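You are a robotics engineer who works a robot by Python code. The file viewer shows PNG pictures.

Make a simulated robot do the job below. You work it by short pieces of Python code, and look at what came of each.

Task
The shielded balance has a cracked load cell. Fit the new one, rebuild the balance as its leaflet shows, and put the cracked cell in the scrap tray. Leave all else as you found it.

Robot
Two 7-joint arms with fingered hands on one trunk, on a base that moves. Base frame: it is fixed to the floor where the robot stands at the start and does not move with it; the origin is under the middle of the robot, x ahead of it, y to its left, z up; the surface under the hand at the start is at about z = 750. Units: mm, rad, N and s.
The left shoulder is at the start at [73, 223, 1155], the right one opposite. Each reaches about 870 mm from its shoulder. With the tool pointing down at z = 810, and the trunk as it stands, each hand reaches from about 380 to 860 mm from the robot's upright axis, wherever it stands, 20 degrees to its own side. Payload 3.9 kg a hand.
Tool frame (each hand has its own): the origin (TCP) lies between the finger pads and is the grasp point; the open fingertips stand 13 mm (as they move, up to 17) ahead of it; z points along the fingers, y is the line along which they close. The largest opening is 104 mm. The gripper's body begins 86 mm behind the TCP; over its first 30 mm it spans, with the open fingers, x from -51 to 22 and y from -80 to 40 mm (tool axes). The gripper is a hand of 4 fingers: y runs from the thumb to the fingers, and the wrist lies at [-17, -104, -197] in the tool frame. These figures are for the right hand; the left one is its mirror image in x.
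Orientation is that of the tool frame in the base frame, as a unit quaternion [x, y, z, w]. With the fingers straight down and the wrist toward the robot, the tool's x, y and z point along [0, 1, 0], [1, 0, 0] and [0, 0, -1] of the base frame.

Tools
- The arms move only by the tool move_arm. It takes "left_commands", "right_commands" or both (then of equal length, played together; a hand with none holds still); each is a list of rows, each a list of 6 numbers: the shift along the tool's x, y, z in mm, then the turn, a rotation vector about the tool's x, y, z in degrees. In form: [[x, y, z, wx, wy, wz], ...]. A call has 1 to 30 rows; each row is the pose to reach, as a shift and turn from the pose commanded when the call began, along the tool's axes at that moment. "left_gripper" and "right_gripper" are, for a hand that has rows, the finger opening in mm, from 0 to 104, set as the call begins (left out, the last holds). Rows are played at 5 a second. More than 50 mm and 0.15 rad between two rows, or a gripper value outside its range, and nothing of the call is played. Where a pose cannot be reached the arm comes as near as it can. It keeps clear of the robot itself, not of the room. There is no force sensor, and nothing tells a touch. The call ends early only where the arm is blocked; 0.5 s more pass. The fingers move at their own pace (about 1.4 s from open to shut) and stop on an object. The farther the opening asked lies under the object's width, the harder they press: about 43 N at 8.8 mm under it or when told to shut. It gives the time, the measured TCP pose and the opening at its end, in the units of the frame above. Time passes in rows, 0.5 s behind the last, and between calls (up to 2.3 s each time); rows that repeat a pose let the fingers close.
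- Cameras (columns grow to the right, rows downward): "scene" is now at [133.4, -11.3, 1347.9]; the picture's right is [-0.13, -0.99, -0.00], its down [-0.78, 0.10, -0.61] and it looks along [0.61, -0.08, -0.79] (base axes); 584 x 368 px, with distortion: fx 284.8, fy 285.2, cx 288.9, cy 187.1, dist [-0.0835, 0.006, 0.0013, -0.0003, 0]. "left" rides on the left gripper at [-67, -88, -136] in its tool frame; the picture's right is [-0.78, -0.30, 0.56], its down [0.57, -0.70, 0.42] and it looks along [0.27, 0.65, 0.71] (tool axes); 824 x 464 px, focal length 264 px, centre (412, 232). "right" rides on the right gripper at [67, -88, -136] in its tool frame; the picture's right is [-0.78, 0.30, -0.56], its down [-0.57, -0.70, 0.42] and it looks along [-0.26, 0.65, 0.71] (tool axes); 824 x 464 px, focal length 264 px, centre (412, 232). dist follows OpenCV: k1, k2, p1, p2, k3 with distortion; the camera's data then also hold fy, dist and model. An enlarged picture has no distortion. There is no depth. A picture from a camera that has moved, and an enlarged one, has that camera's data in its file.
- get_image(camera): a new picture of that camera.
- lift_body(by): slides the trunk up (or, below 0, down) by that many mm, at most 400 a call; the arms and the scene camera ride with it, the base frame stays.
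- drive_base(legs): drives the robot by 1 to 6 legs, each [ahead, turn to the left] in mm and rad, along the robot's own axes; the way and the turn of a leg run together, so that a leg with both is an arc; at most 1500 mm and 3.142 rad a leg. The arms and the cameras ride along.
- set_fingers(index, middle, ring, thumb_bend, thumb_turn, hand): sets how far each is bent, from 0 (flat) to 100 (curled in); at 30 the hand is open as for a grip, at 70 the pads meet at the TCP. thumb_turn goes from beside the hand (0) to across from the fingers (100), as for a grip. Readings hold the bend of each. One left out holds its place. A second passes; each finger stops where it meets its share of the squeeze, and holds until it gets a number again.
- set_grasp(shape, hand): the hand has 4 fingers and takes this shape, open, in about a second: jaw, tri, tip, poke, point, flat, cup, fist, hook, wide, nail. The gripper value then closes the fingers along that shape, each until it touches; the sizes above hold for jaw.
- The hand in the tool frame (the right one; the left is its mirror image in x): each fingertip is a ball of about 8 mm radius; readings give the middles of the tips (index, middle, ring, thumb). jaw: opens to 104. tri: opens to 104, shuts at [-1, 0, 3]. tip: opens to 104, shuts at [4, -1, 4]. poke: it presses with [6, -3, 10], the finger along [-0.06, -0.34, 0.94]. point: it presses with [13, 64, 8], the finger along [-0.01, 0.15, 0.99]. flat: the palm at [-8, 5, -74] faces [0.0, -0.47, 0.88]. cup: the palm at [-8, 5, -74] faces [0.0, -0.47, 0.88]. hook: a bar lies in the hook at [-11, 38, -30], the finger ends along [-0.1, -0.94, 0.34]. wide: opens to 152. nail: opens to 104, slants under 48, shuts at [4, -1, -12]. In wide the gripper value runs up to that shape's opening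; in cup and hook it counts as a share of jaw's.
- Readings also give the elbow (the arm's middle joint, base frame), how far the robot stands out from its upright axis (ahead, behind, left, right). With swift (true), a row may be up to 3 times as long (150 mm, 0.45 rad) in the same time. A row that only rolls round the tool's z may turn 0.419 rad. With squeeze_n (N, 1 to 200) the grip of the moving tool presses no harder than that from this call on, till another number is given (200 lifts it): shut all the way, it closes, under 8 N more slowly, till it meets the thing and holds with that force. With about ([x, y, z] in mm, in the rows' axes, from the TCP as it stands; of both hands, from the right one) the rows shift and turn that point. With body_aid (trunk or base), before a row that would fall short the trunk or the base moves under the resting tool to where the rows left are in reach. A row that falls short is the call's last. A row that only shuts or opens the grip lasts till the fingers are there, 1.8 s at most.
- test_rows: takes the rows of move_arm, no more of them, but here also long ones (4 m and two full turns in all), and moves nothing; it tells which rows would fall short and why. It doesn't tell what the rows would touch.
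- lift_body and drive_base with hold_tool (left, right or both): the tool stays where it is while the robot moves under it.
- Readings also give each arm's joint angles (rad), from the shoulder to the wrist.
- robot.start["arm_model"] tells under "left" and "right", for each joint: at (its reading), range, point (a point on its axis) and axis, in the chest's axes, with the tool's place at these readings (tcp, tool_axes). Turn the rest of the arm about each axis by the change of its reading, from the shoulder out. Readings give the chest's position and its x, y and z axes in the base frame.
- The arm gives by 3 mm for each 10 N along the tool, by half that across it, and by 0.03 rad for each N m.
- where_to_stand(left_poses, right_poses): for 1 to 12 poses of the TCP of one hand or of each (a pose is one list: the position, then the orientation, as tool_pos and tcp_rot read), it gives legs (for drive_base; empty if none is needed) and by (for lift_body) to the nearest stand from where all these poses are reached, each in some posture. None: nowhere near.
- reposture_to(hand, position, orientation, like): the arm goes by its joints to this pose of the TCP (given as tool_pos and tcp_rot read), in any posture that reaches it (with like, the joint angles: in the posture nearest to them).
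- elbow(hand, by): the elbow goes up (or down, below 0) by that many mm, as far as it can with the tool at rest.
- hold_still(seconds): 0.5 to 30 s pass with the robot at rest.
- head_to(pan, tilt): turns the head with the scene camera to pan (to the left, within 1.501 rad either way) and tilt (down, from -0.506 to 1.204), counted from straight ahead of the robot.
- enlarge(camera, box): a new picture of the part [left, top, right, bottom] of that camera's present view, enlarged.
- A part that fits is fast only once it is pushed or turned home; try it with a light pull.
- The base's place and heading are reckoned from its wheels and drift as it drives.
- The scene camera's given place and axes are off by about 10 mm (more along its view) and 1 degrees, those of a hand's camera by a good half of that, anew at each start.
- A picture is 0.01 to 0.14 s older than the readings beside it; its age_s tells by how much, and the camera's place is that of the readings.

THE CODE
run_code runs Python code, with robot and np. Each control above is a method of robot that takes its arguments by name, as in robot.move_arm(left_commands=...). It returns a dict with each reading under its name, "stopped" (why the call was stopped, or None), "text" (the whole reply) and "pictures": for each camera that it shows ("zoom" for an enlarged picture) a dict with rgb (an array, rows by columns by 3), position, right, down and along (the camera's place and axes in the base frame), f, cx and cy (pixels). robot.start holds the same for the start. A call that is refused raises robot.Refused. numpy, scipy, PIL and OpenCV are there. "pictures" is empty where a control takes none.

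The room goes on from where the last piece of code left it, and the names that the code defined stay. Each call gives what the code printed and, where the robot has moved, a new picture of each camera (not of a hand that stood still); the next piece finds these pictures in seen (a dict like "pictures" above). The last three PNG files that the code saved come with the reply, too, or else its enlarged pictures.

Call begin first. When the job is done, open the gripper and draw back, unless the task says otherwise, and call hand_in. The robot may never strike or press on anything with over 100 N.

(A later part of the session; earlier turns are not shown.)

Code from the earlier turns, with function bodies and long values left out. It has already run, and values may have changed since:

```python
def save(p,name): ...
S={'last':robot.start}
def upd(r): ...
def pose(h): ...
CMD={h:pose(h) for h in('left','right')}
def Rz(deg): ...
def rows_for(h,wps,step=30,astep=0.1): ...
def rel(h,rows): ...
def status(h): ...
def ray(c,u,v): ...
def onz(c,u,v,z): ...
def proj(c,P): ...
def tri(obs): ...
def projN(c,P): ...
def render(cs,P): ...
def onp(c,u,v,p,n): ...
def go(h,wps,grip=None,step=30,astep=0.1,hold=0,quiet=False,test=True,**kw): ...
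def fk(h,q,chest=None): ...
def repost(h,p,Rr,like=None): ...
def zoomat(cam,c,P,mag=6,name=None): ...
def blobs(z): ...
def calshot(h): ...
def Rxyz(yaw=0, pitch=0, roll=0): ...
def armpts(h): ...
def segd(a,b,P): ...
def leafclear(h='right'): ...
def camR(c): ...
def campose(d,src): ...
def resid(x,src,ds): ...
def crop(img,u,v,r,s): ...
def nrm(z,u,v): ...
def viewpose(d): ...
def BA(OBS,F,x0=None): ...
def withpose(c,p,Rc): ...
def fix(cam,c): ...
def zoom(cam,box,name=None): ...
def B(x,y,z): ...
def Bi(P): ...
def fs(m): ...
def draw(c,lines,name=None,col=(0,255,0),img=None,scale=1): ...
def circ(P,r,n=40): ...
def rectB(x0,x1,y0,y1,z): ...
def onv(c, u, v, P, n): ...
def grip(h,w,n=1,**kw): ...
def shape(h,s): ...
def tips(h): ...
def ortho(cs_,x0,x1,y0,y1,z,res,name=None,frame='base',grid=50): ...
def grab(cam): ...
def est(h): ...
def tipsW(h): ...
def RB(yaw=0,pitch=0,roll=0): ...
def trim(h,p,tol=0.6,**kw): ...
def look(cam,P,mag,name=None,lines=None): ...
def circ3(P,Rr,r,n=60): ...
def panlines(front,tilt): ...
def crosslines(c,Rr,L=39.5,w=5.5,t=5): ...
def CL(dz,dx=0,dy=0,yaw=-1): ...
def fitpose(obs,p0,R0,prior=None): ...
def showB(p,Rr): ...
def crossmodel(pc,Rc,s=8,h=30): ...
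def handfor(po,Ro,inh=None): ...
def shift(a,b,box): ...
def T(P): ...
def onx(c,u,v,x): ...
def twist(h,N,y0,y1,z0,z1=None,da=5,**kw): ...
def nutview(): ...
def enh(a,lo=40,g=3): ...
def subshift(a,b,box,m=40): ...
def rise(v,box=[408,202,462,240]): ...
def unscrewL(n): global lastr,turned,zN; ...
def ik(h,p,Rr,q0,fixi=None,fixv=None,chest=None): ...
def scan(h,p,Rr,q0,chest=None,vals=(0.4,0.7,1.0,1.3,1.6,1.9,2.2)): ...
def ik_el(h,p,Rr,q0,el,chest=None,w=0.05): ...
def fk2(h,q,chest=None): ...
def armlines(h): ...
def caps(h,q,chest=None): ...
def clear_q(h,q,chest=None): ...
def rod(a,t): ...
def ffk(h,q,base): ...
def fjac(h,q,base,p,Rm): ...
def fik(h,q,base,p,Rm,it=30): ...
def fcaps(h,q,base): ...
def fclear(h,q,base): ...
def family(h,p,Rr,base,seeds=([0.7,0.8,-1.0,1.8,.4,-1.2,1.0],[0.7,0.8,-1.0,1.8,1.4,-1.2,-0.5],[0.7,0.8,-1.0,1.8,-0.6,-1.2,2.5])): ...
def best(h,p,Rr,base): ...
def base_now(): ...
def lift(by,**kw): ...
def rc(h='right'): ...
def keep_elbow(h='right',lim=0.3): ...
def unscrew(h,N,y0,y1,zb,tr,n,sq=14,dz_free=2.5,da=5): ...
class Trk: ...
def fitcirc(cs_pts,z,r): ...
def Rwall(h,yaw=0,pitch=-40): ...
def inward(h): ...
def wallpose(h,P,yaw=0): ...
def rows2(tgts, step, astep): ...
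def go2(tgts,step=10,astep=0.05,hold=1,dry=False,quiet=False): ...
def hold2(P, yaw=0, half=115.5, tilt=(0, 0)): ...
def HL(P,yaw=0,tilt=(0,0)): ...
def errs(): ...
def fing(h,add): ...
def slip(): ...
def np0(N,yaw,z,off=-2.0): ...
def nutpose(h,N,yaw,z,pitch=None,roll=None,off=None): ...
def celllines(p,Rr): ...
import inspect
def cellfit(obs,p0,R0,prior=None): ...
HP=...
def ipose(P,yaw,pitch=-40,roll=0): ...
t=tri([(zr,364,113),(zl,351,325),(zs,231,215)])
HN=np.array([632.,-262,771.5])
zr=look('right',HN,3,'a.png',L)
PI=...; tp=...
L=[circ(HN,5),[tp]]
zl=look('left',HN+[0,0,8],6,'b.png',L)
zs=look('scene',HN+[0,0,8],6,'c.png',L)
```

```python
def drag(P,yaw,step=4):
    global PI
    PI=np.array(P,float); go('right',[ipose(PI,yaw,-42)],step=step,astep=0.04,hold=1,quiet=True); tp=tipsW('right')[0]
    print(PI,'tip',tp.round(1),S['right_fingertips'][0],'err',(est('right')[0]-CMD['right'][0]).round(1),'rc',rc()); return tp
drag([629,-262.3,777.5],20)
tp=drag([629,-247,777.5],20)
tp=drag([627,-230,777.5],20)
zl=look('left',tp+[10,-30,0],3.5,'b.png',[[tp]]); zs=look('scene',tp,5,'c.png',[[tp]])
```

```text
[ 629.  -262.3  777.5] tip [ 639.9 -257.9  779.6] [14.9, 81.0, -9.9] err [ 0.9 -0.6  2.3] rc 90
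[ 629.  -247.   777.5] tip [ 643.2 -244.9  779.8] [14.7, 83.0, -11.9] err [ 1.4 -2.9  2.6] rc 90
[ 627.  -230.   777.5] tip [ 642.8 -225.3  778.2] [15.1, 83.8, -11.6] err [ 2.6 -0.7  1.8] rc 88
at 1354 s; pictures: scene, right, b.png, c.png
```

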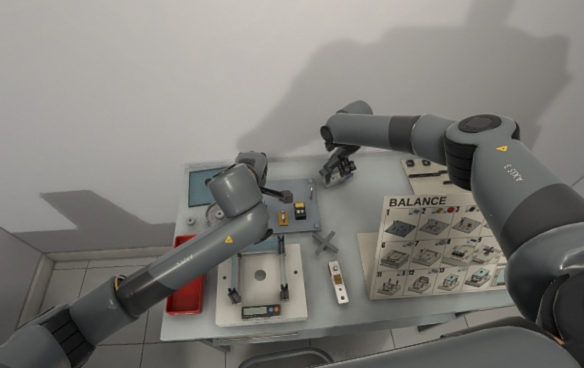

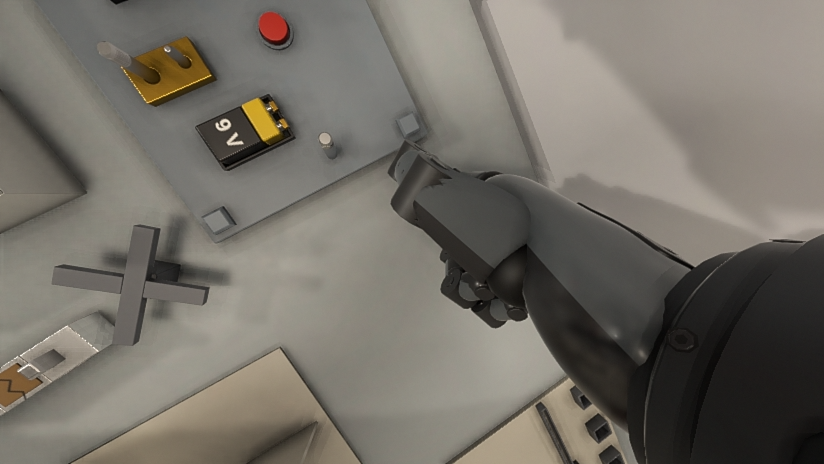

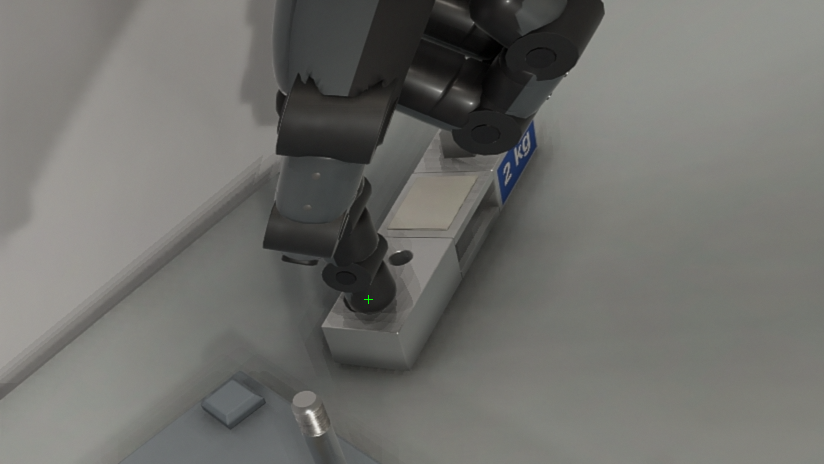

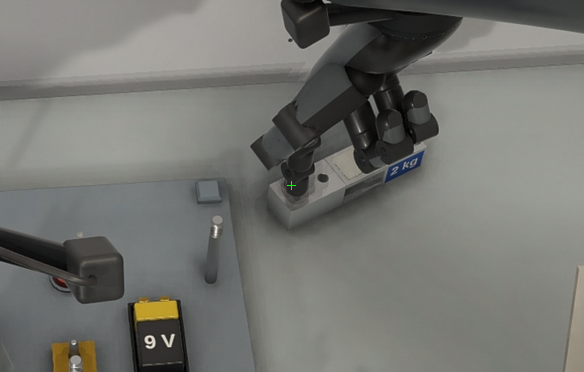

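```python
tp=drag([602,-231,777.3],27)
tp=drag([577,-232,777.3],34)
zl=look('left',tp+[20,-30,0],3.0,'b.png',[[tp]]); zs=look('scene',tp,5,'c.png',[[tp]])
```

```text
[ 602.  -231.   777.3] tip [ 622.3 -219.4  780.8] [16.2, 90.5, -21.5] err [-1.  -1.8  2.7] rc 82
[ 577.  -232.   777.3] tip [ 601.7 -214.1  781.5] [16.2, 93.3, -27.9] err [ 0.1 -1.5  0.8] rc 71
at 1358 s; pictures: scene, right, b.png, c.png
```

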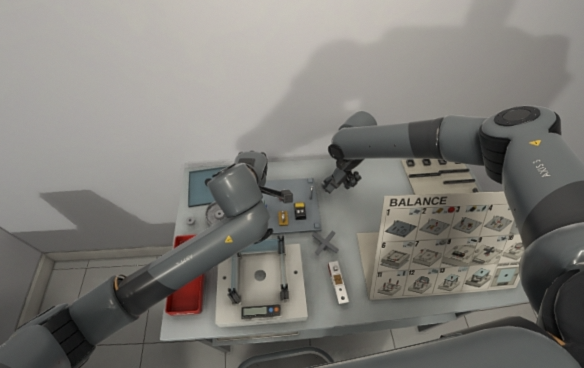

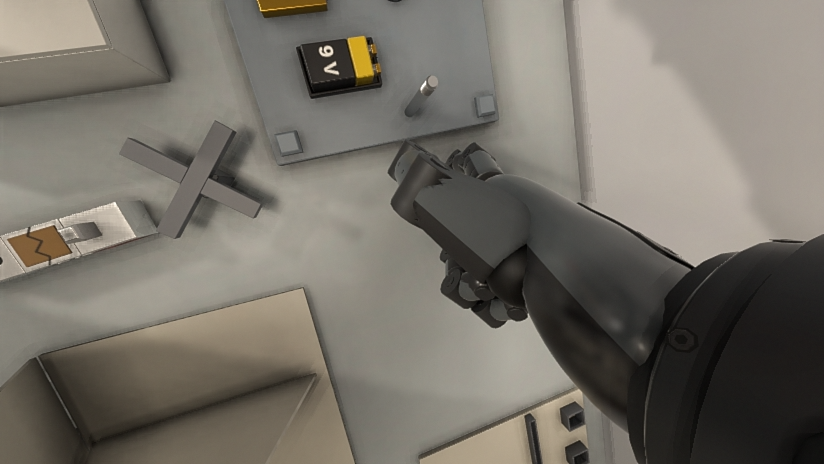

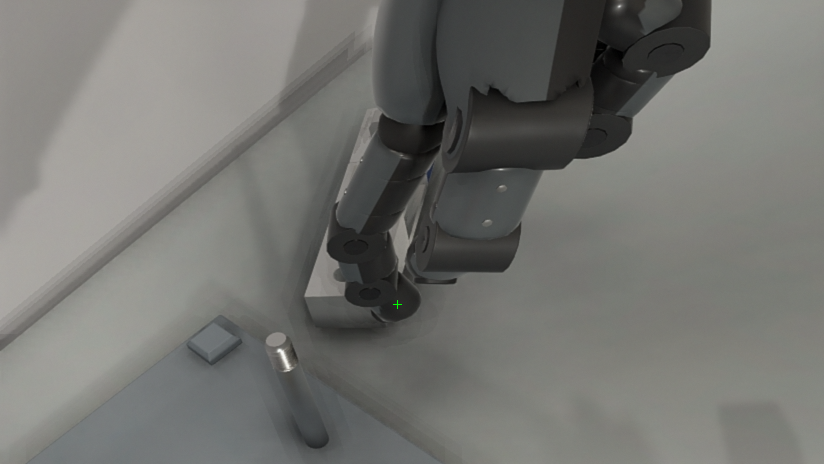

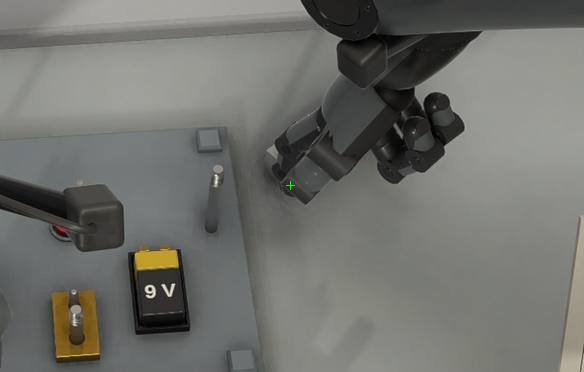

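```python
print(S['right_bend'])
go('right',[ipose([570,-240,850],34,-42)],step=10,hold=1); print(S['right_bend'],S['right_fingertips'],rc())
zl=look('left',np.array([640,-260,771.]),4.0,'b.png'); zs=look('scene',np.array([640,-260,771.]),6,'c.png')
```

```text
[3.0, 100.0, 100.0, 100.0, 1.0]
right pos [ 530.9 -283.4  895.5] err [ 0.06 -0.22  0.18] aerr [-0.3 -0.2  0.3] w 46.5 q [1.225, 0.99, -1.691, 1.497, 1.557, -1.084, 0.164] t 1359.7
[3.0, 100.0, 100.0, 100.0, 1.0] [[16.2, 93.3, -27.9], [-10.9, -6.9, -55.2], [-29.8, -10.6, -60.5], [40.8, 41.8, -53.5]] 97
at 1360 s; pictures: scene, right, b.png, c.png
```

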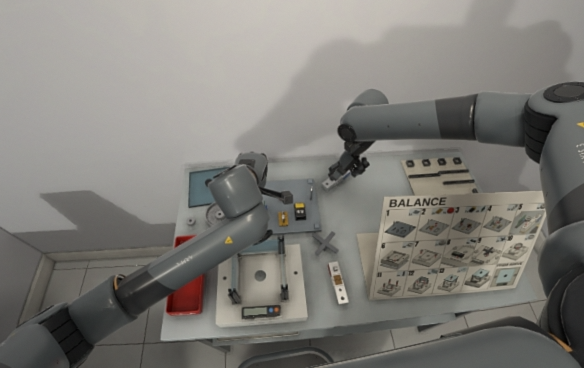

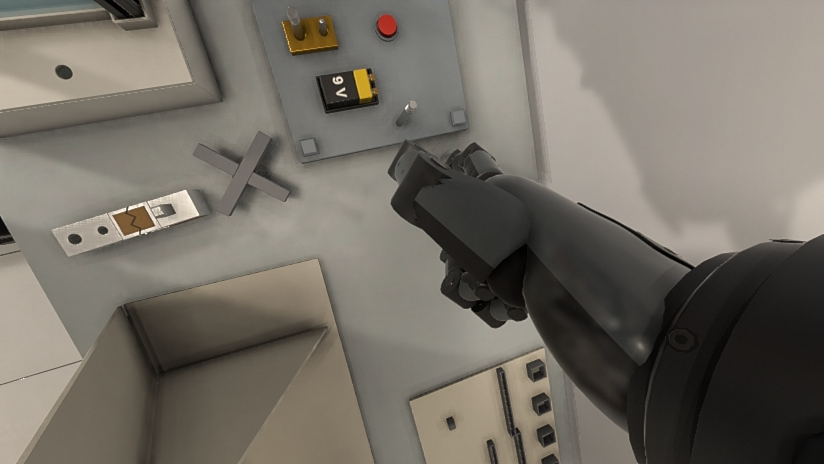

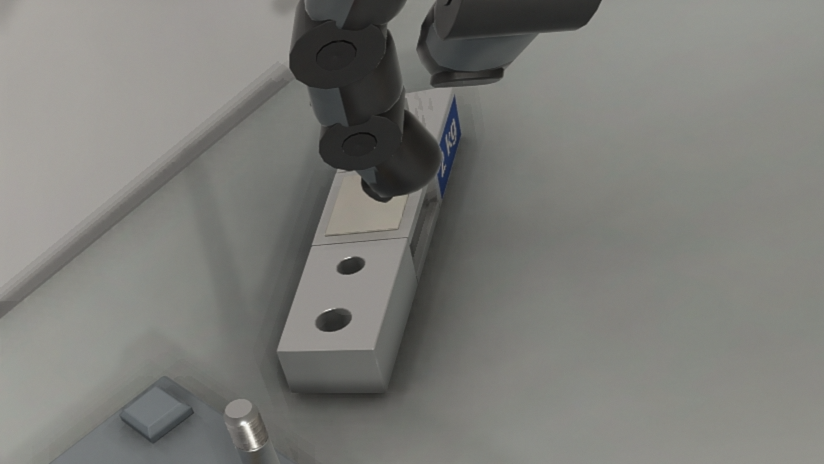

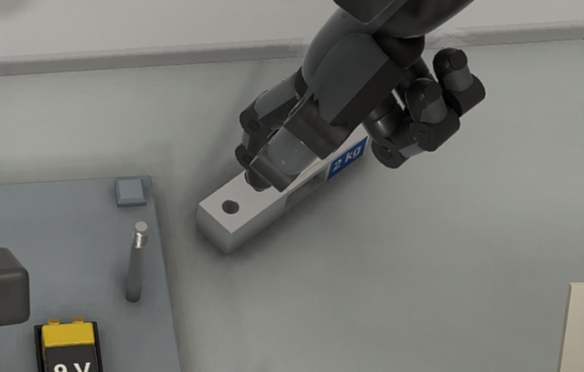

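```python
t1=tri([(zl,333,319),(zs,230,207)]); print(t1)
h1=onz(zl,333,319,771.8); h2=onz(zl,350,265,771.8); print(h1,h2,np.degrees(np.arctan2(*(h2-h1)[[1,0]])))
r=upd(robot.set_fingers(hand='right',index=17)); print(r['text'][:600]); print(S['right_bend'],S['right_fingertips'])
r=upd(robot.hold_still(seconds=2)); print(S['right_bend'],S['right_fingertips'])
```

```text
(array([ 633.38, -224.  ,  772.04]), array([0.93, 0.93]))
[ 634.68 -224.24  771.8 ] [ 645.83 -242.99  771.8 ] -59.275703828700856
clock: 1360.8
left_tool_pos: [540.8, -9.0, 949.0]
left_tcp_rot: [0.765, 0.638, 0.057, 0.068]
left_width: 36.3
left_shape: tri
left_bend: [56.0, 56.0, 95.0, 55.0, 100.0]
left_fingertips: [[-8.4, 25.7, 4.3], [11.0, 25.7, 4.4], [29.7, -7.1, -54.2], [-0.1, -26.9, 2.1]]
left_joint angles: [0.433, 0.456, -1.014, 1.852, -0.105, -1.21, 1.084]
left_elbow: [211.5, 319.0, 1083.8]
right_tool_pos: [531.1, -283.5, 895.2]
right_tcp_rot: [0.437, 0.825, -0.318, -0.166]
right_width: 49.3
right_shape: fingers
right_bend: [17.0, 100.0, 100.0, 100.0, 1.0]
right_fingertips: [[14.2, 77.1, -6.9], [-10.9, -6.9, -55.2]
[17.0, 100.0, 100.0, 100.0, 1.0] [[14.2, 77.1, -6.9], [-10.9, -6.9, -55.2], [-29.8, -10.6, -60.5], [40.8, 41.8, -53.5]]
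[18.0, 100.0, 100.0, 100.0, 1.0] [[13.9, 77.0, -5.7], [-10.9, -6.9, -55.2], [-29.8, -10.6, -60.5], [40.8, 41.8, -53.5]]
at 1363 s; pictures: scene
```

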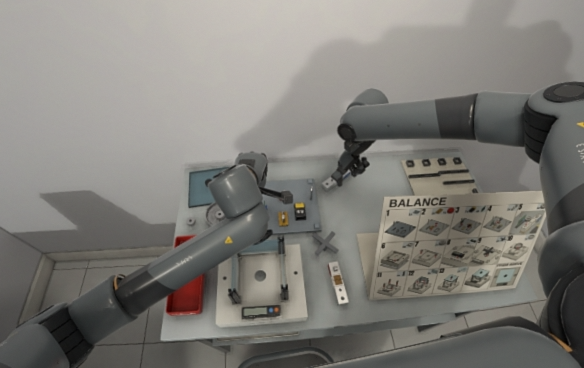

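```python
TI=np.array([14,76.5,-6.2]); HN=np.array([633.5,-224,772.])
go('right',[ipose([631,-224.5,850],15,-42),ipose([631,-224.5,795],15,-42)],step=15,hold=1,quiet=True); print(tipsW('right')[0],rc())
tp=drag([631,-224.5,784],15,3)
zl=look('left',HN+[0,0,8],6,'a.png',[circ(HN,5),[tp]])
tp=drag([631,-224.5,779],15,2)
tp=drag([631,-224.5,777.3],15,2)
zl=look('left',HN+[0,0,8],6,'b.png',[circ(HN,5),[tp]]); zs=look('scene',HN+[0,0,8],6,'c.png',[circ(HN,5),[tp]])
```

```text
[ 630.76 -225.86  794.53] 103
[ 631.  -224.5  784. ] tip [ 630.3 -225.1  783.2] [13.9, 77.0, -5.7] err [-0.3 -0.9  0.2] rc 95
[ 631.  -224.5  779. ] tip [ 627.8 -225.7  778.5] [14.0, 74.7, -5.3] err [-1.3 -0.5 -0.9] rc 91
[ 631.  -224.5  777.3] tip [ 639.2 -222.3  778.2] [14.5, 84.1, -13.3] err [-1.8 -0.7  0.8] rc 90
at 1368 s; pictures: scene, right, a.png, b.png, c.png
```

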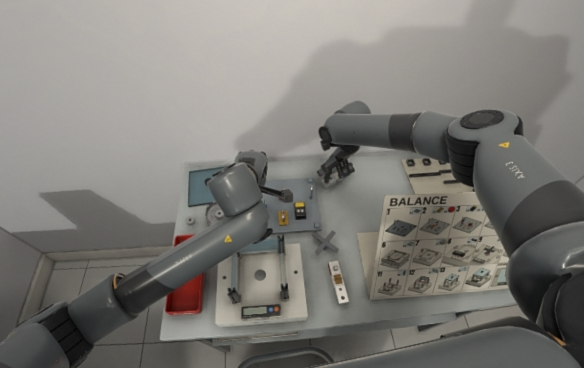

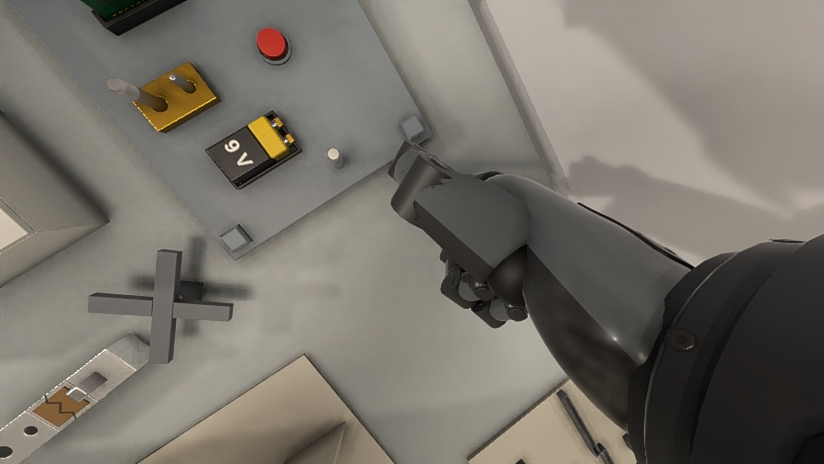

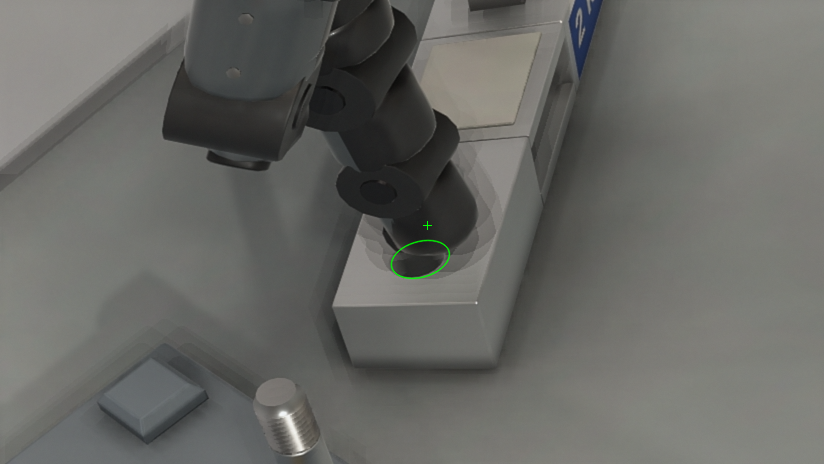

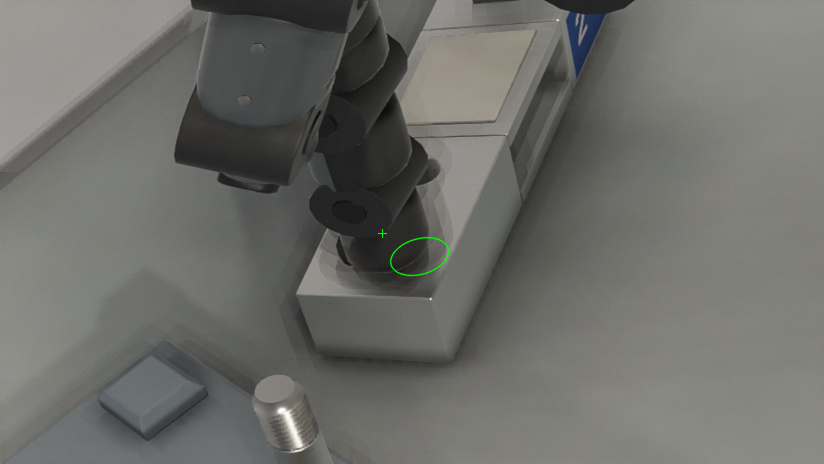

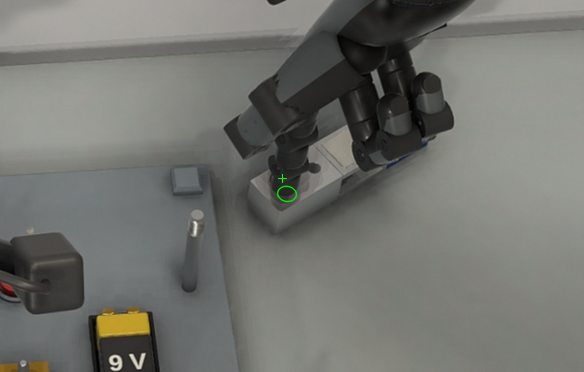

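```python
go('right',[ipose([631,-224.5,800],15,-42),ipose([620,-230,860],15,-42)],step=10,hold=1,quiet=True)
shape('right','point'); print(S['right_bend'],S['right_fingertips'])
zl=look('left',np.array([640,-250,790.]),3.0,'b.png'); zs=look('scene',np.array([640,-250,810.]),5,'c.png')
b=base_now()
for hole,ax in (((639,-222),-62),((600,-225),-40),((560,-225),-25),((540,-225),-15)):
    P=np.array([*hole,769.])+Rz(ax).apply([21,0,0]); out=[]
    for roll in(-20,0,20):
        fam=family('right',P,Rxyz(ax+90,0,roll),b); out.append(int(max(fclear('right',q,b) for q in fam)) if fam else None)
    outl=[]
    for roll in(-20,0,20):
        fam=family('left',P,Rxyz(ax-90,0,roll),b); outl.append(len(fam))
    print(hole,ax,'right clear',out,'left',outl)
```

```text
[28.0, 98.0, 96.0, 93.0, 82.0] [[12.6, 65.4, -1.7], [-11.1, -7.8, -52.8], [-29.7, -10.9, -55.1], [22.2, 30.5, -24.7]]
(639, -222) -62 right clear [26, 2, None] left [0, 0, 0]
(600, -225) -40 right clear [-27, 61, None] left [0, 0, 0]
(560, -225) -25 right clear [-38, 57, None] left [0, 0, 0]
(540, -225) -15 right clear [-28, 57, None] left [0, 0, 0]
at 1372 s; pictures: scene, right, b.png, c.png
```

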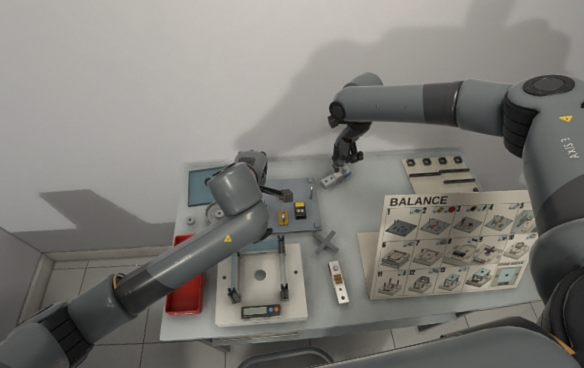

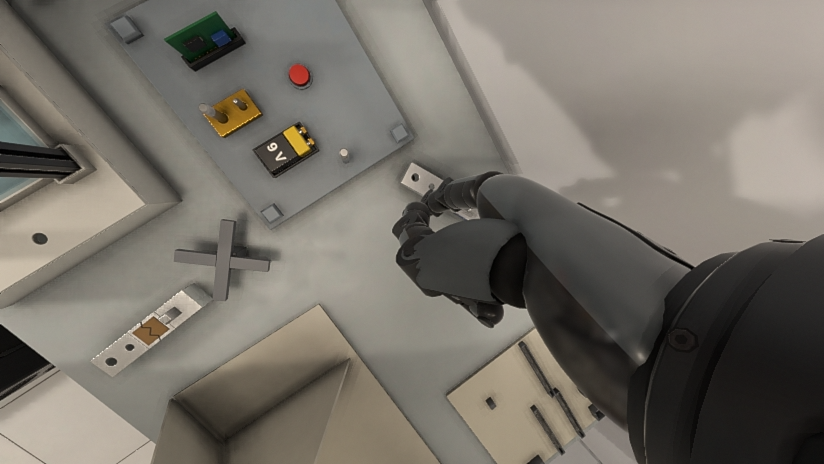

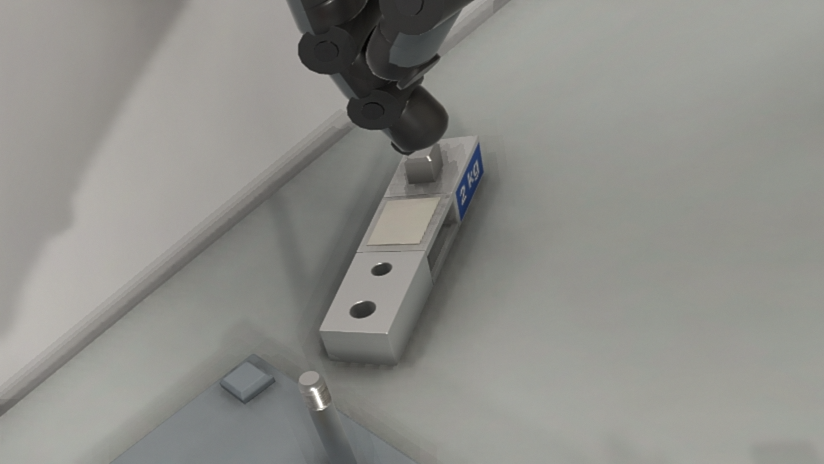

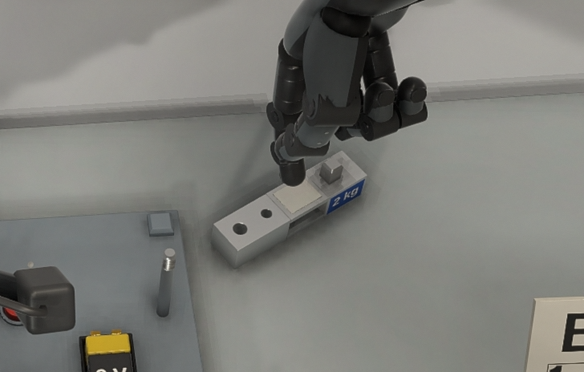

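```python
HN=tri([(zl,362,309),(zs,240,229)])[0]; print(HN); HN[2]=772
TI=np.array([12.8,65,-1.5])
a=HN[:2]+[0.5,0]
go('right',[ipose([*a,850],15,-42),ipose([*a,795],15,-42)],step=15,hold=1,quiet=True); print(tipsW('right')[0],rc())
tp=drag([*a,785],15,3)
zl=look('left',HN+[0,0,8],6,'a.png',[circ(HN,5),[tp]])
tp=drag([*a,780],15,2)
tp=drag([*a,778],15,2)
zl=look('left',HN+[0,0,8],6,'b.png',[circ(HN,5),[tp]]); zs=look('scene',HN+[0,0,8],6,'c.png',[circ(HN,5),[tp]])
```

```text
[ 641.75 -223.15  769.35]
[ 639.02 -224.44  794.46] 102
[ 642.25 -223.15  785.  ] tip [ 638.1 -223.7  784.4] [13.6, 62.3, 0.5] err [-0.5 -0.4 -0.7] rc 94
[ 642.25 -223.15  780.  ] tip [ 639.6 -224.3  780.8] [12.8, 61.8, 0.5] err [ 1.  -0.   0.2] rc 90
[ 642.25 -223.15  778.  ] tip [ 639.3 -223.9  781. ] [13.0, 61.7, 0.2] err [ 0.5 -0.   2.1] rc 90
at 1377 s; pictures: scene, right, a.png, b.png, c.png
```

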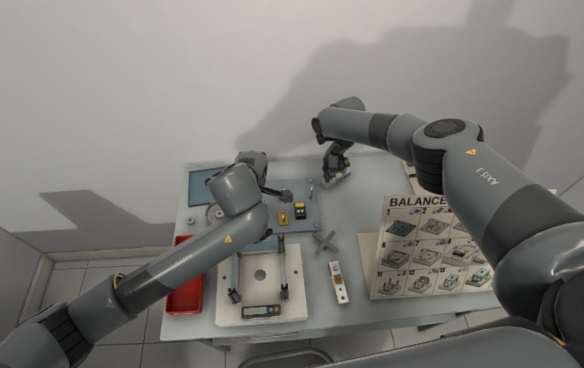

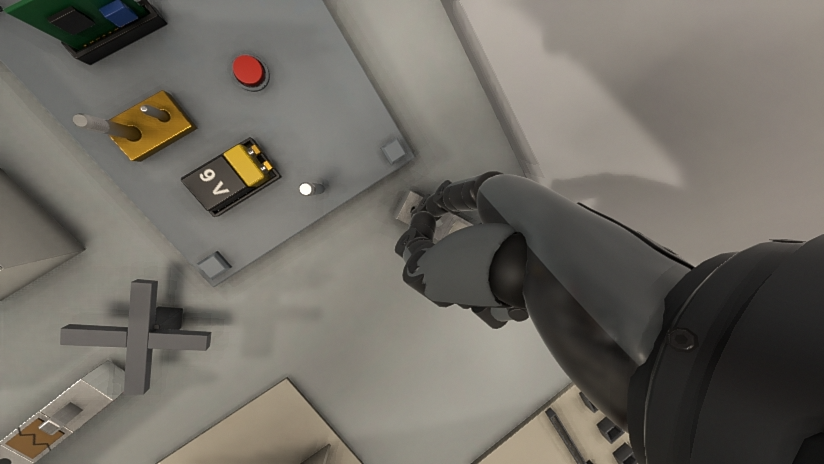

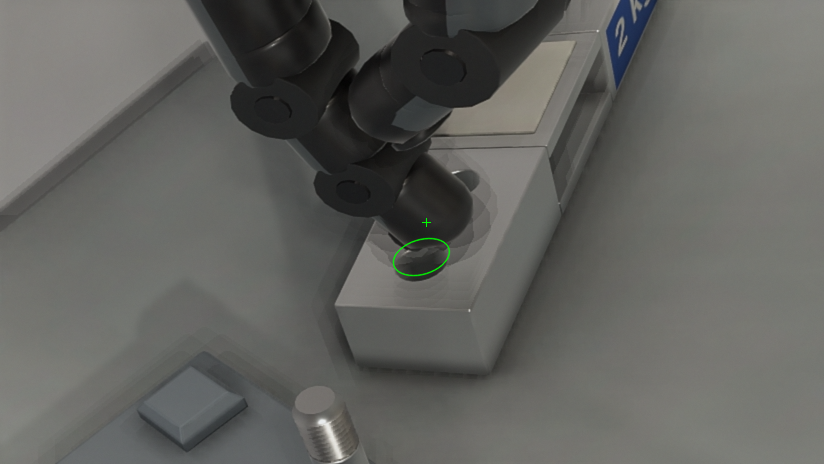

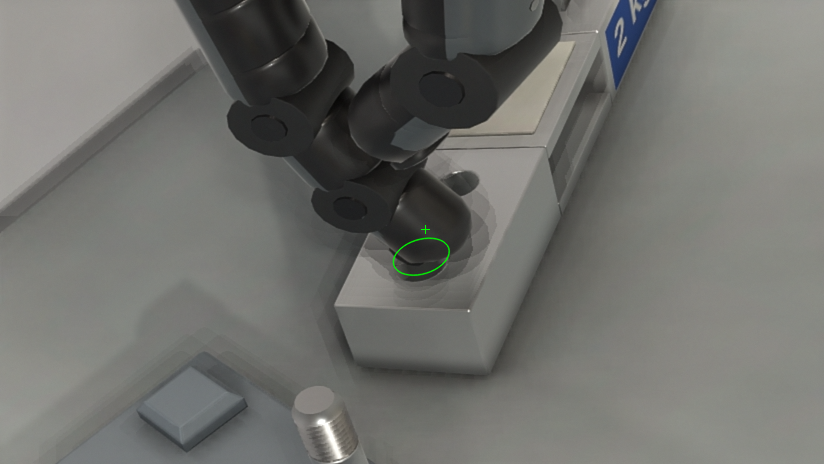

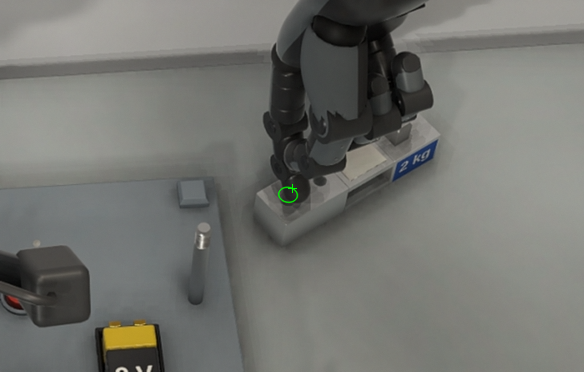

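```python
tp=drag([630,-222.5,777.5],18,3)
tp=drag([617,-222.5,777.5],22,3)
zl=look('left',tp+[10,-20,-5],4,'b.png',[[tp]]); zs=look('scene',tp,6,'c.png',[[tp]])
```

```text
[ 630.  -222.5  777.5] tip [ 630.1 -222.3  778.2] [13.2, 64.5, 0.1] err [1.2 0.4 1.2] rc 91
[ 617.  -222.5  777.5] tip [ 616.2 -223.7  778.1] [13.0, 62.7, 0.2] err [ 1.5 -0.5 -0.1] rc 87
at 1380 s; pictures: scene, right, b.png, c.png
```

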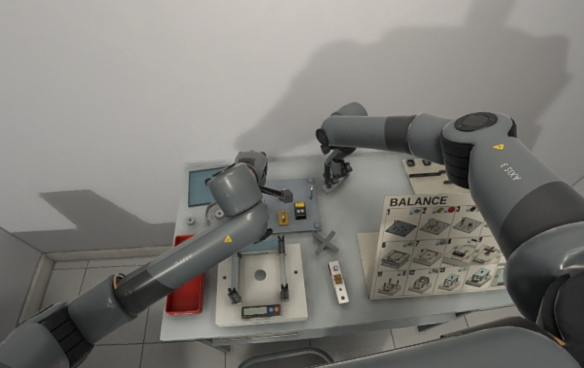

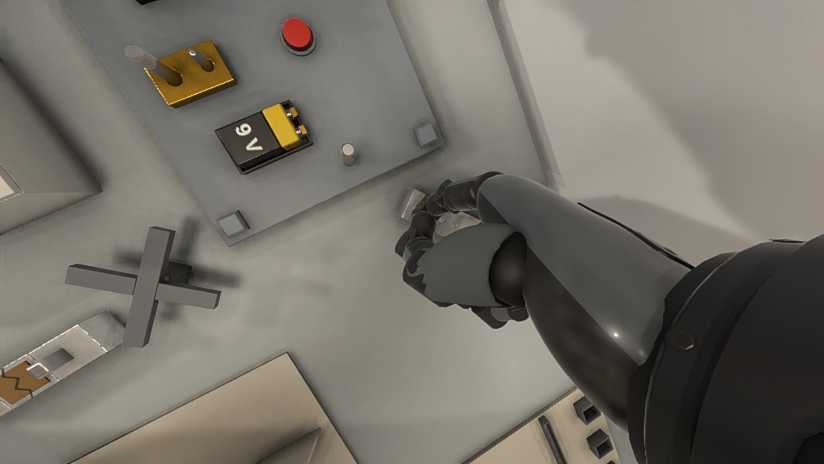

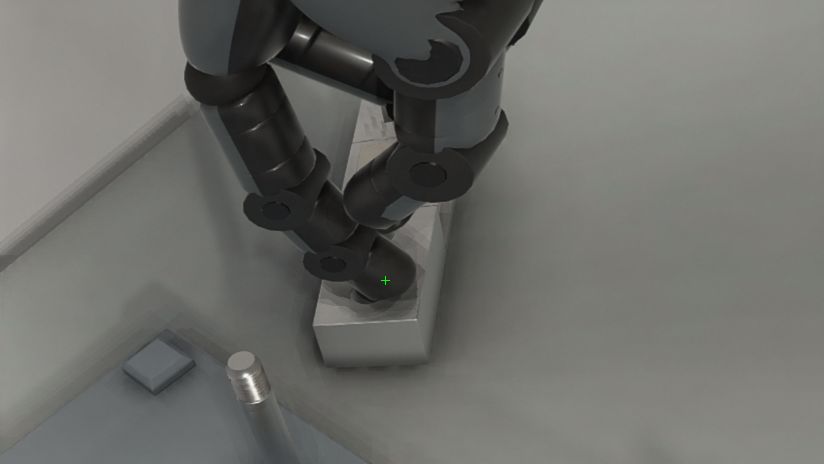

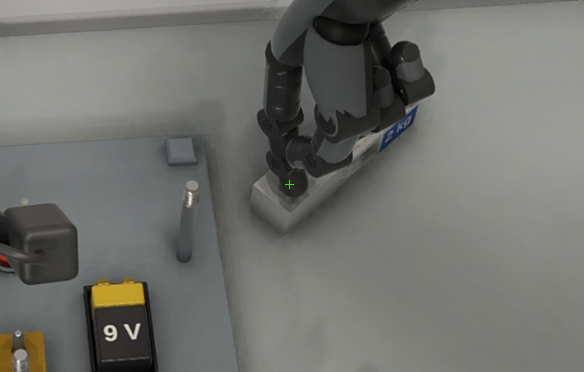

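```python
b=base_now()
sd=([0.918,0.262,-1.241,0.979,1.649,-0.808,-1.094],[0.735,0.382,-1.545,1.862,0.609,-0.789,0.164])
def lreach(P,Rr):
    rows=rel('left',[(np.array(P,float),Rr)])
    t=robot.test_rows(left_commands=rows); return t['text'].split('\n')[0][:230]
for hole,ax in (((540,-222),-20),((520,-220),-15),((505,-220),-10)):
    P=np.array([*hole,769.])+Rz(ax).apply([21,0,0])
    print(hole,ax,lreach(P,Rxyz(ax-90,0,0)))
tp=drag([595,-222,777.0],28,3)
tp=drag([570,-221,777.0],35,3)
zl=look('left',tp+[10,-20,-5],3,'b.png',[[tp]]); zs=look('scene',tp,5,'c.png',[[tp]])
```

```text
(540, -222) -20 left hand would fall short: row 1 (row 1: the arm is stretched; short by 63.0 mm and 0.401 rad; the last pose is in reach with the trunk moved by -400.0 mm; with body_aid the robot looks for a place from which the rows are in reac
(520, -220) -15 left hand would fall short: row 1 (row 1: the arm is stretched; short by 47.0 mm and 0.279 rad; the last pose is in reach with the trunk moved by -400.0 mm; with body_aid the robot looks for a place from which the rows are in reac
(505, -220) -10 left hand would fall short: row 1 (row 1: the arm would meet the robot's body; short by 35.0 mm and 0.192 rad; the last pose is in reach with the trunk moved by -450.0 mm; with body_aid the robot looks for a place from which the r
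[ 595. -222.  777.] tip [ 593.5 -223.   779.2] [12.3, 61.4, -0.2] err [1.1 0.8 0.3] rc 79
[ 570. -221.  777.] tip [ 570.5 -221.5  778.8] [13.1, 63.3, 0.5] err [2.3 0.7 1.7] rc 69
at 1384 s; pictures: scene, right, b.png, c.png
```

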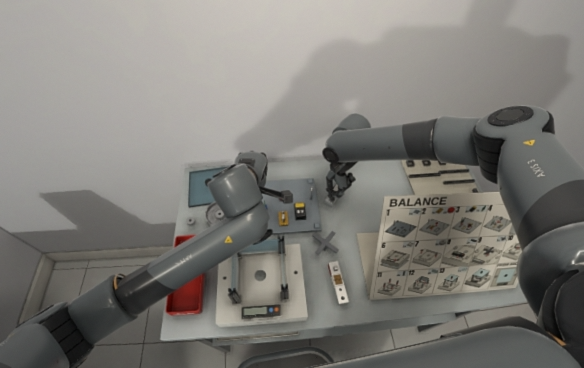

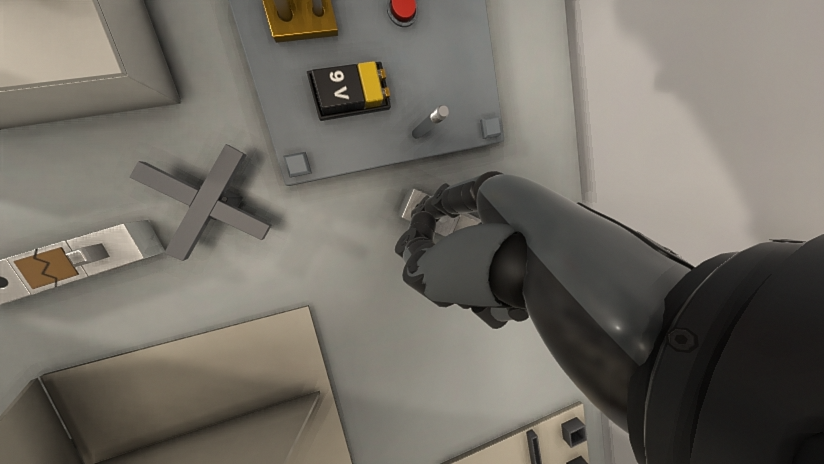

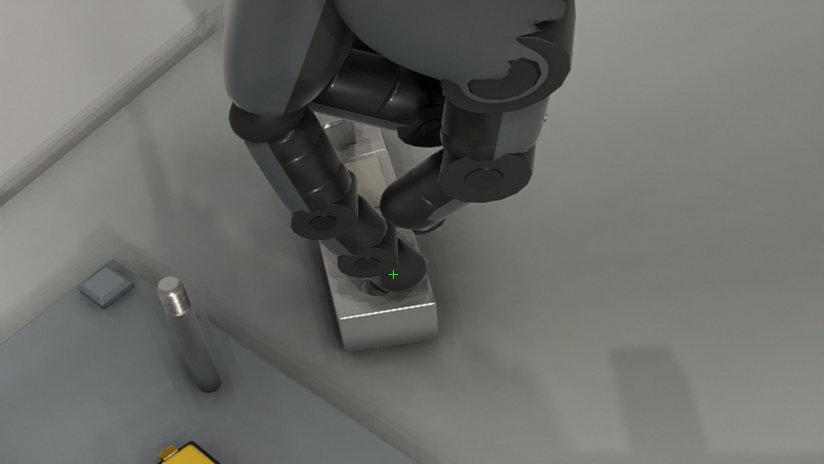

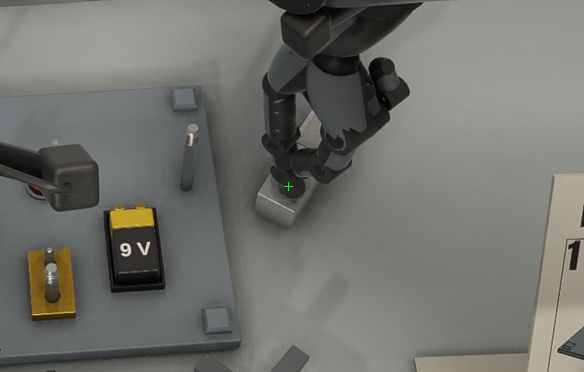

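```python
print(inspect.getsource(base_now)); print(S['chest position'],S['trunk travel left (down, up)'],robot.start['chest position'])
b=base_now()
def bdz(dz):
    b=base_now()
    if isinstance(b,tuple): return (np.array(b[0])+[0,0,dz],)+tuple(b[1:])
    return np.array(b)+[0,0,dz]
def hclear(h,q,b): return min(segd(a,bb,HP)-r for n,a,bb,r in fcaps(h,q,b))
for hole,ax in (((570,-221),-30),((540,-221),-18),((515,-218),-12)):
    P=np.array([*hole,769.])+Rz(ax).apply([21,0,0])
    for dz in (0,-80,-160,-240):
        bb=bdz(dz); fam=family('left',P,Rxyz(ax-90,0,0),bb,sd)
        fr=family('right',P,Rxyz(ax+90,0,0),bb)
        s=''
        if fr:
            cl=[fclear('right',q,bb) for q in fr]; i=int(np.argmax(cl)); s=(int(cl[i]),fr[i].round(2),int(hclear('right',fr[i],bb)))
        print(hole,ax,dz,'left',len(fam),(round(float(fam[0][3]),2),int(max(hclear('left',q,bb) for q in fam))) if fam else None,'right',s)
```

```text
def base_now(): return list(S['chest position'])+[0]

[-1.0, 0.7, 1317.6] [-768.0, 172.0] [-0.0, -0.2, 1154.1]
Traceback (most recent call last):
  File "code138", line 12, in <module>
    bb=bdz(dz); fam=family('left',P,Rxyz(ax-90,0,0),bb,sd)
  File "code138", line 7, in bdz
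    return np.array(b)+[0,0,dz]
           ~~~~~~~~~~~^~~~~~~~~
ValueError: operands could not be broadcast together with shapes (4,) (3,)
at 1384 s; pictures: none, as the robot has not moved
```

```python
def bdz(dz): return list(np.array(base_now())+[0,0,dz,0])
for hole,ax in (((570,-221),-30),((540,-221),-18),((515,-218),-12)):
    P=np.array([*hole,769.])+Rz(ax).apply([21,0,0])
    for dz in (0,-80,-160,-240):
        bb=bdz(dz); fam=family('left',P,Rxyz(ax-90,0,0),bb,sd)
        fr=family('right',P,Rxyz(ax+90,0,0),bb)
        s=''
        if fr:
            cl=[fclear('right',q,bb) for q in fr]; i=int(np.argmax(cl)); s=(int(cl[i]),fr[i].round(2),int(hclear('right',fr[i],bb)))
        print(hole,ax,dz,'left',len(fam),(round(float(fam[0][3]),2),int(max(hclear('left',q,bb) for q in fam))) if fam else None,'right',s)
```

```text
(570, -221) -30 0 left 0 None right (57, array([ 1.09,  0.75, -1.82,  0.97,  2.75, -0.46, -1.46]), 209)
(570, -221) -30 -80 left 0 None right (53, array([ 1.32,  0.94, -1.96,  1.3 ,  2.73, -0.39, -1.31]), 209)
(570, -221) -30 -160 left 0 None right (46, array([ 1.57,  1.06, -2.11,  1.5 ,  2.76, -0.39, -1.21]), 209)
(570, -221) -30 -240 left 0 None right (32, array([ 1.81,  1.16, -2.22,  1.64,  2.74, -0.45, -1.1 ]), 209)
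(540, -221) -18 0 left 0 None right (54, array([ 1.1 ,  0.78, -1.83,  1.01,  2.76, -0.57, -1.64]), 186)
(540, -221) -18 -80 left 0 None right (47, array([ 1.29,  0.98, -1.91,  1.34,  2.69, -0.5 , -1.46]), 186)
(540, -221) -18 -160 left 0 None right (42, array([ 1.56,  1.1 , -2.08,  1.53,  2.76, -0.51, -1.4 ]), 186)
(540, -221) -18 -240 left 0 None right (27, array([ 1.79,  1.2 , -2.18,  1.67,  2.75, -0.58, -1.29]), 186)
(515, -218) -12 0 left 0 None right (48, array([ 1.11,  0.81, -1.86,  1.1 ,  2.76, -0.57, -1.71]), 165)
(515, -218) -12 -80 left 0 None right (40, array([ 1.3 ,  1.01, -1.93,  1.42,  2.68, -0.52, -1.54]), 165)
(515, -218) -12 -160 left 0 None right (35, array([ 1.57,  1.12, -2.1 ,  1.6 ,  2.76, -0.54, -1.49]), 165)
(515, -218) -12 -240 left 0 None right (21, array([ 1.81,  1.23, -2.19,  1.73,  2.75, -0.61, -1.38]), 165)
at 1384 s; pictures: none, as the robot has not moved
```

```python
go('right',[ipose([571,-221,790],35,-42)],step=3,hold=0,quiet=True)
go('right',[ipose([590,-260,880],40,-42)],step=20,hold=1); print(rc())
zl=look('left',np.array([605,-240,772.]),4,'b.png'); zs=look('scene',np.array([605,-240,772.]),6,'c.png')
bb=base_now()
for z in (792,840,870):
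    fr=family('right',B(-56,0,z),RB(90,0,0),bb); print(z,[(int(fclear('right',q,bb)),int(hclear('right',q,bb)),round(float(q[4]),1)) for q in sorted(fr,key=lambda q:q[4])][::2])
```

```text
right pos [ 558.9 -300.5  923.8] err [-1.56  1.    1.42] aerr [0.1 0.  0.1] w 96.0 q [1.264, 0.979, -1.66, 1.405, 1.618, -1.145, -0.031] t 1386.8
120
792 [(34, 88, 0.9), (19, 88, 1.1), (9, 88, 1.2), (8, 88, 1.4), (16, 88, 1.5), (29, 88, 1.7), (44, 88, 1.9), (52, 88, 2.0), (67, 88, 2.2), (80, 88, 2.4), (92, 88, 2.6)]
840 [(46, 94, 0.8), (32, 94, 1.0), (24, 94, 1.1), (25, 94, 1.3), (34, 94, 1.4), (47, 94, 1.6), (62, 94, 1.7), (69, 94, 1.8), (84, 94, 2.0), (98, 94, 2.2), (103, 94, 2.4), (103, 94, 2.6)]
870 [(47, 106, 0.9), (37, 106, 1.0), (36, 106, 1.2), (43, 106, 1.3), (56, 106, 1.5), (71, 106, 1.6), (85, 106, 1.7), (92, 106, 1.8), (99, 106, 2.0), (99, 106, 2.2), (99, 106, 2.4), (99, 106, 2.6)]
at 1387 s; pictures: scene, right, b.png, c.png
```

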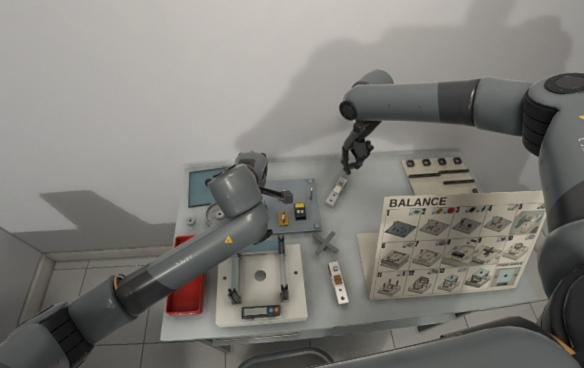

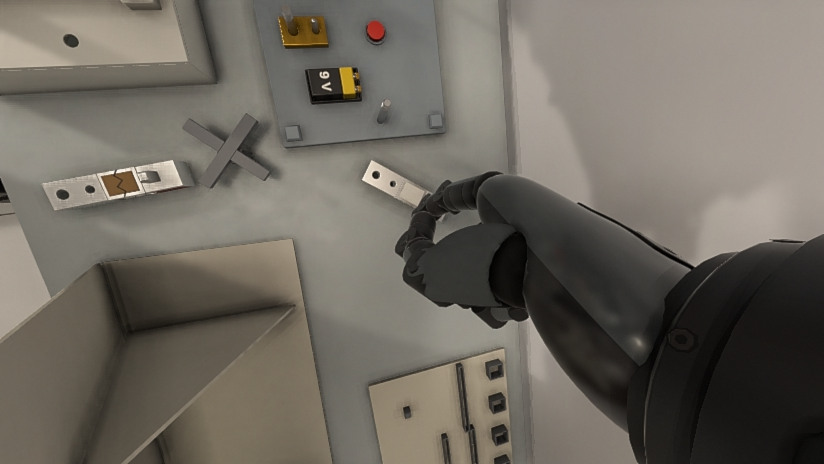

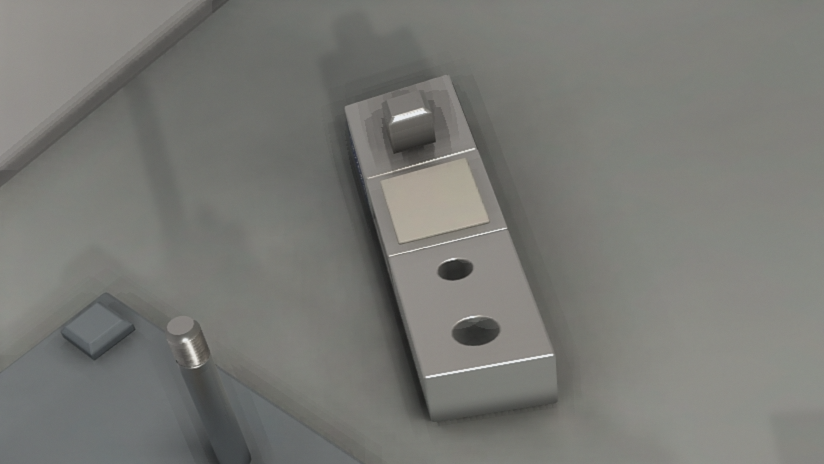

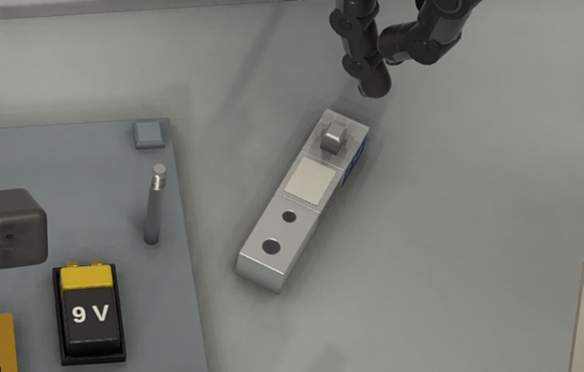

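```python
p,Rr=cellfit([(zl,'HL',426,377),(zl,'HR',554,355),(zl,'big',476,330),(zl,'small',455,268),(zl,'PL',346,106),(zl,'PR',447,75),(zs,'HL',239,254),(zs,'HR',285,274),(zs,'big',271,246),(zs,'small',289,216),(zs,'PL',329,109),(zs,'PR',369,125)],np.array([572,-222,772.]),Rz(-30))
AX=Rr.as_euler('ZYX',degrees=True)[0]; print(p,AX); NEW=(p,Rz(AX))
shape('right','tri'); grip('right',38,squeeze_n=20)
PG=NEW[0]+Rz(AX).apply([22,0,0]); RG=Rxyz(AX+90,0,0)
go('right',[(np.array([580,-270,935.]),Rxyz(50,-25))],step=30); print(rc())
go('right',[(np.array([PG[0],PG[1],920.]),Rxyz(AX+90,-10))],step=30); print(rc())
go('right',[(np.array([PG[0],PG[1],900.]),RG)],step=30); print(rc())
bb=base_now()
for z in (900,830,768):
    fr=family('right',[PG[0],PG[1],z],RG,bb); print(z,[(int(fclear('right',q,bb)),round(float(q[4]),1)) for q in sorted(fr,key=lambda q:q[4])][::2])
```

```text
fit res px [ 1.  1. -1.  0.  0.  1.  1.  1.  1.  0.  0. -0.  1. -2. -1. -2.  1. -1.  1. -2. -2. -2. -1.  0.]
cell B [ -11.  -153.1  767.7] ypr [-34.9  -1.1   0.1]
[ 573.24 -222.62  767.7 ] -39.764125013640125
right pos [ 580.3 -270.4  935.7] err [ 0.3 -0.4  0.7] aerr [-0.4  0.1  0. ] w 37.5 q [1.218, 1.103, -1.576, 1.574, 1.588, -0.906, -0.171] t 1391.1
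107
right pos [ 591.3 -238.6  920.6] err [ 1.15 -1.91  0.6 ] aerr [-0.2  0.1  0.1] w 37.5 q [1.157, 1.159, -1.573, 1.651, 1.597, -0.606, -0.199] t 1392.3
78
right pos [ 591.4 -236.6  899.5] err [ 1.25  0.09 -0.5 ] aerr [-0.3  0.1  0.1] w 37.5 q [1.04, 1.19, -1.524, 1.662, 1.651, -0.403, -0.33] t 1393.7
44
900 [(24, 0.6), (27, 0.8), (33, 0.9), (42, 1.1), (44, 1.2), (44, 1.3), (44, 1.4), (44, 1.5), (44, 1.5), (44, 1.6), (44, 1.7), (44, 1.9), (44, 2.1), (44, 2.3), (44, 2.5), (44, 2.7)]
830 [(-17, 0.7), (-15, 0.8), (-11, 0.9), (-4, 1.1), (3, 1.2), (12, 1.3), (22, 1.4), (30, 1.5), (38, 1.7), (42, 1.7), (50, 1.9), (52, 2.1), (52, 2.3), (52, 2.6)]
768 [(-43, 0.7), (-40, 0.9), (-40, 1.0), (-41, 1.2), (-32, 1.3), (-22, 1.4), (-10, 1.6), (1, 1.7), (13, 1.9), (19, 2.0), (30, 2.3), (40, 2.5), (49, 2.7)]
at 1394 s; pictures: scene, right
```

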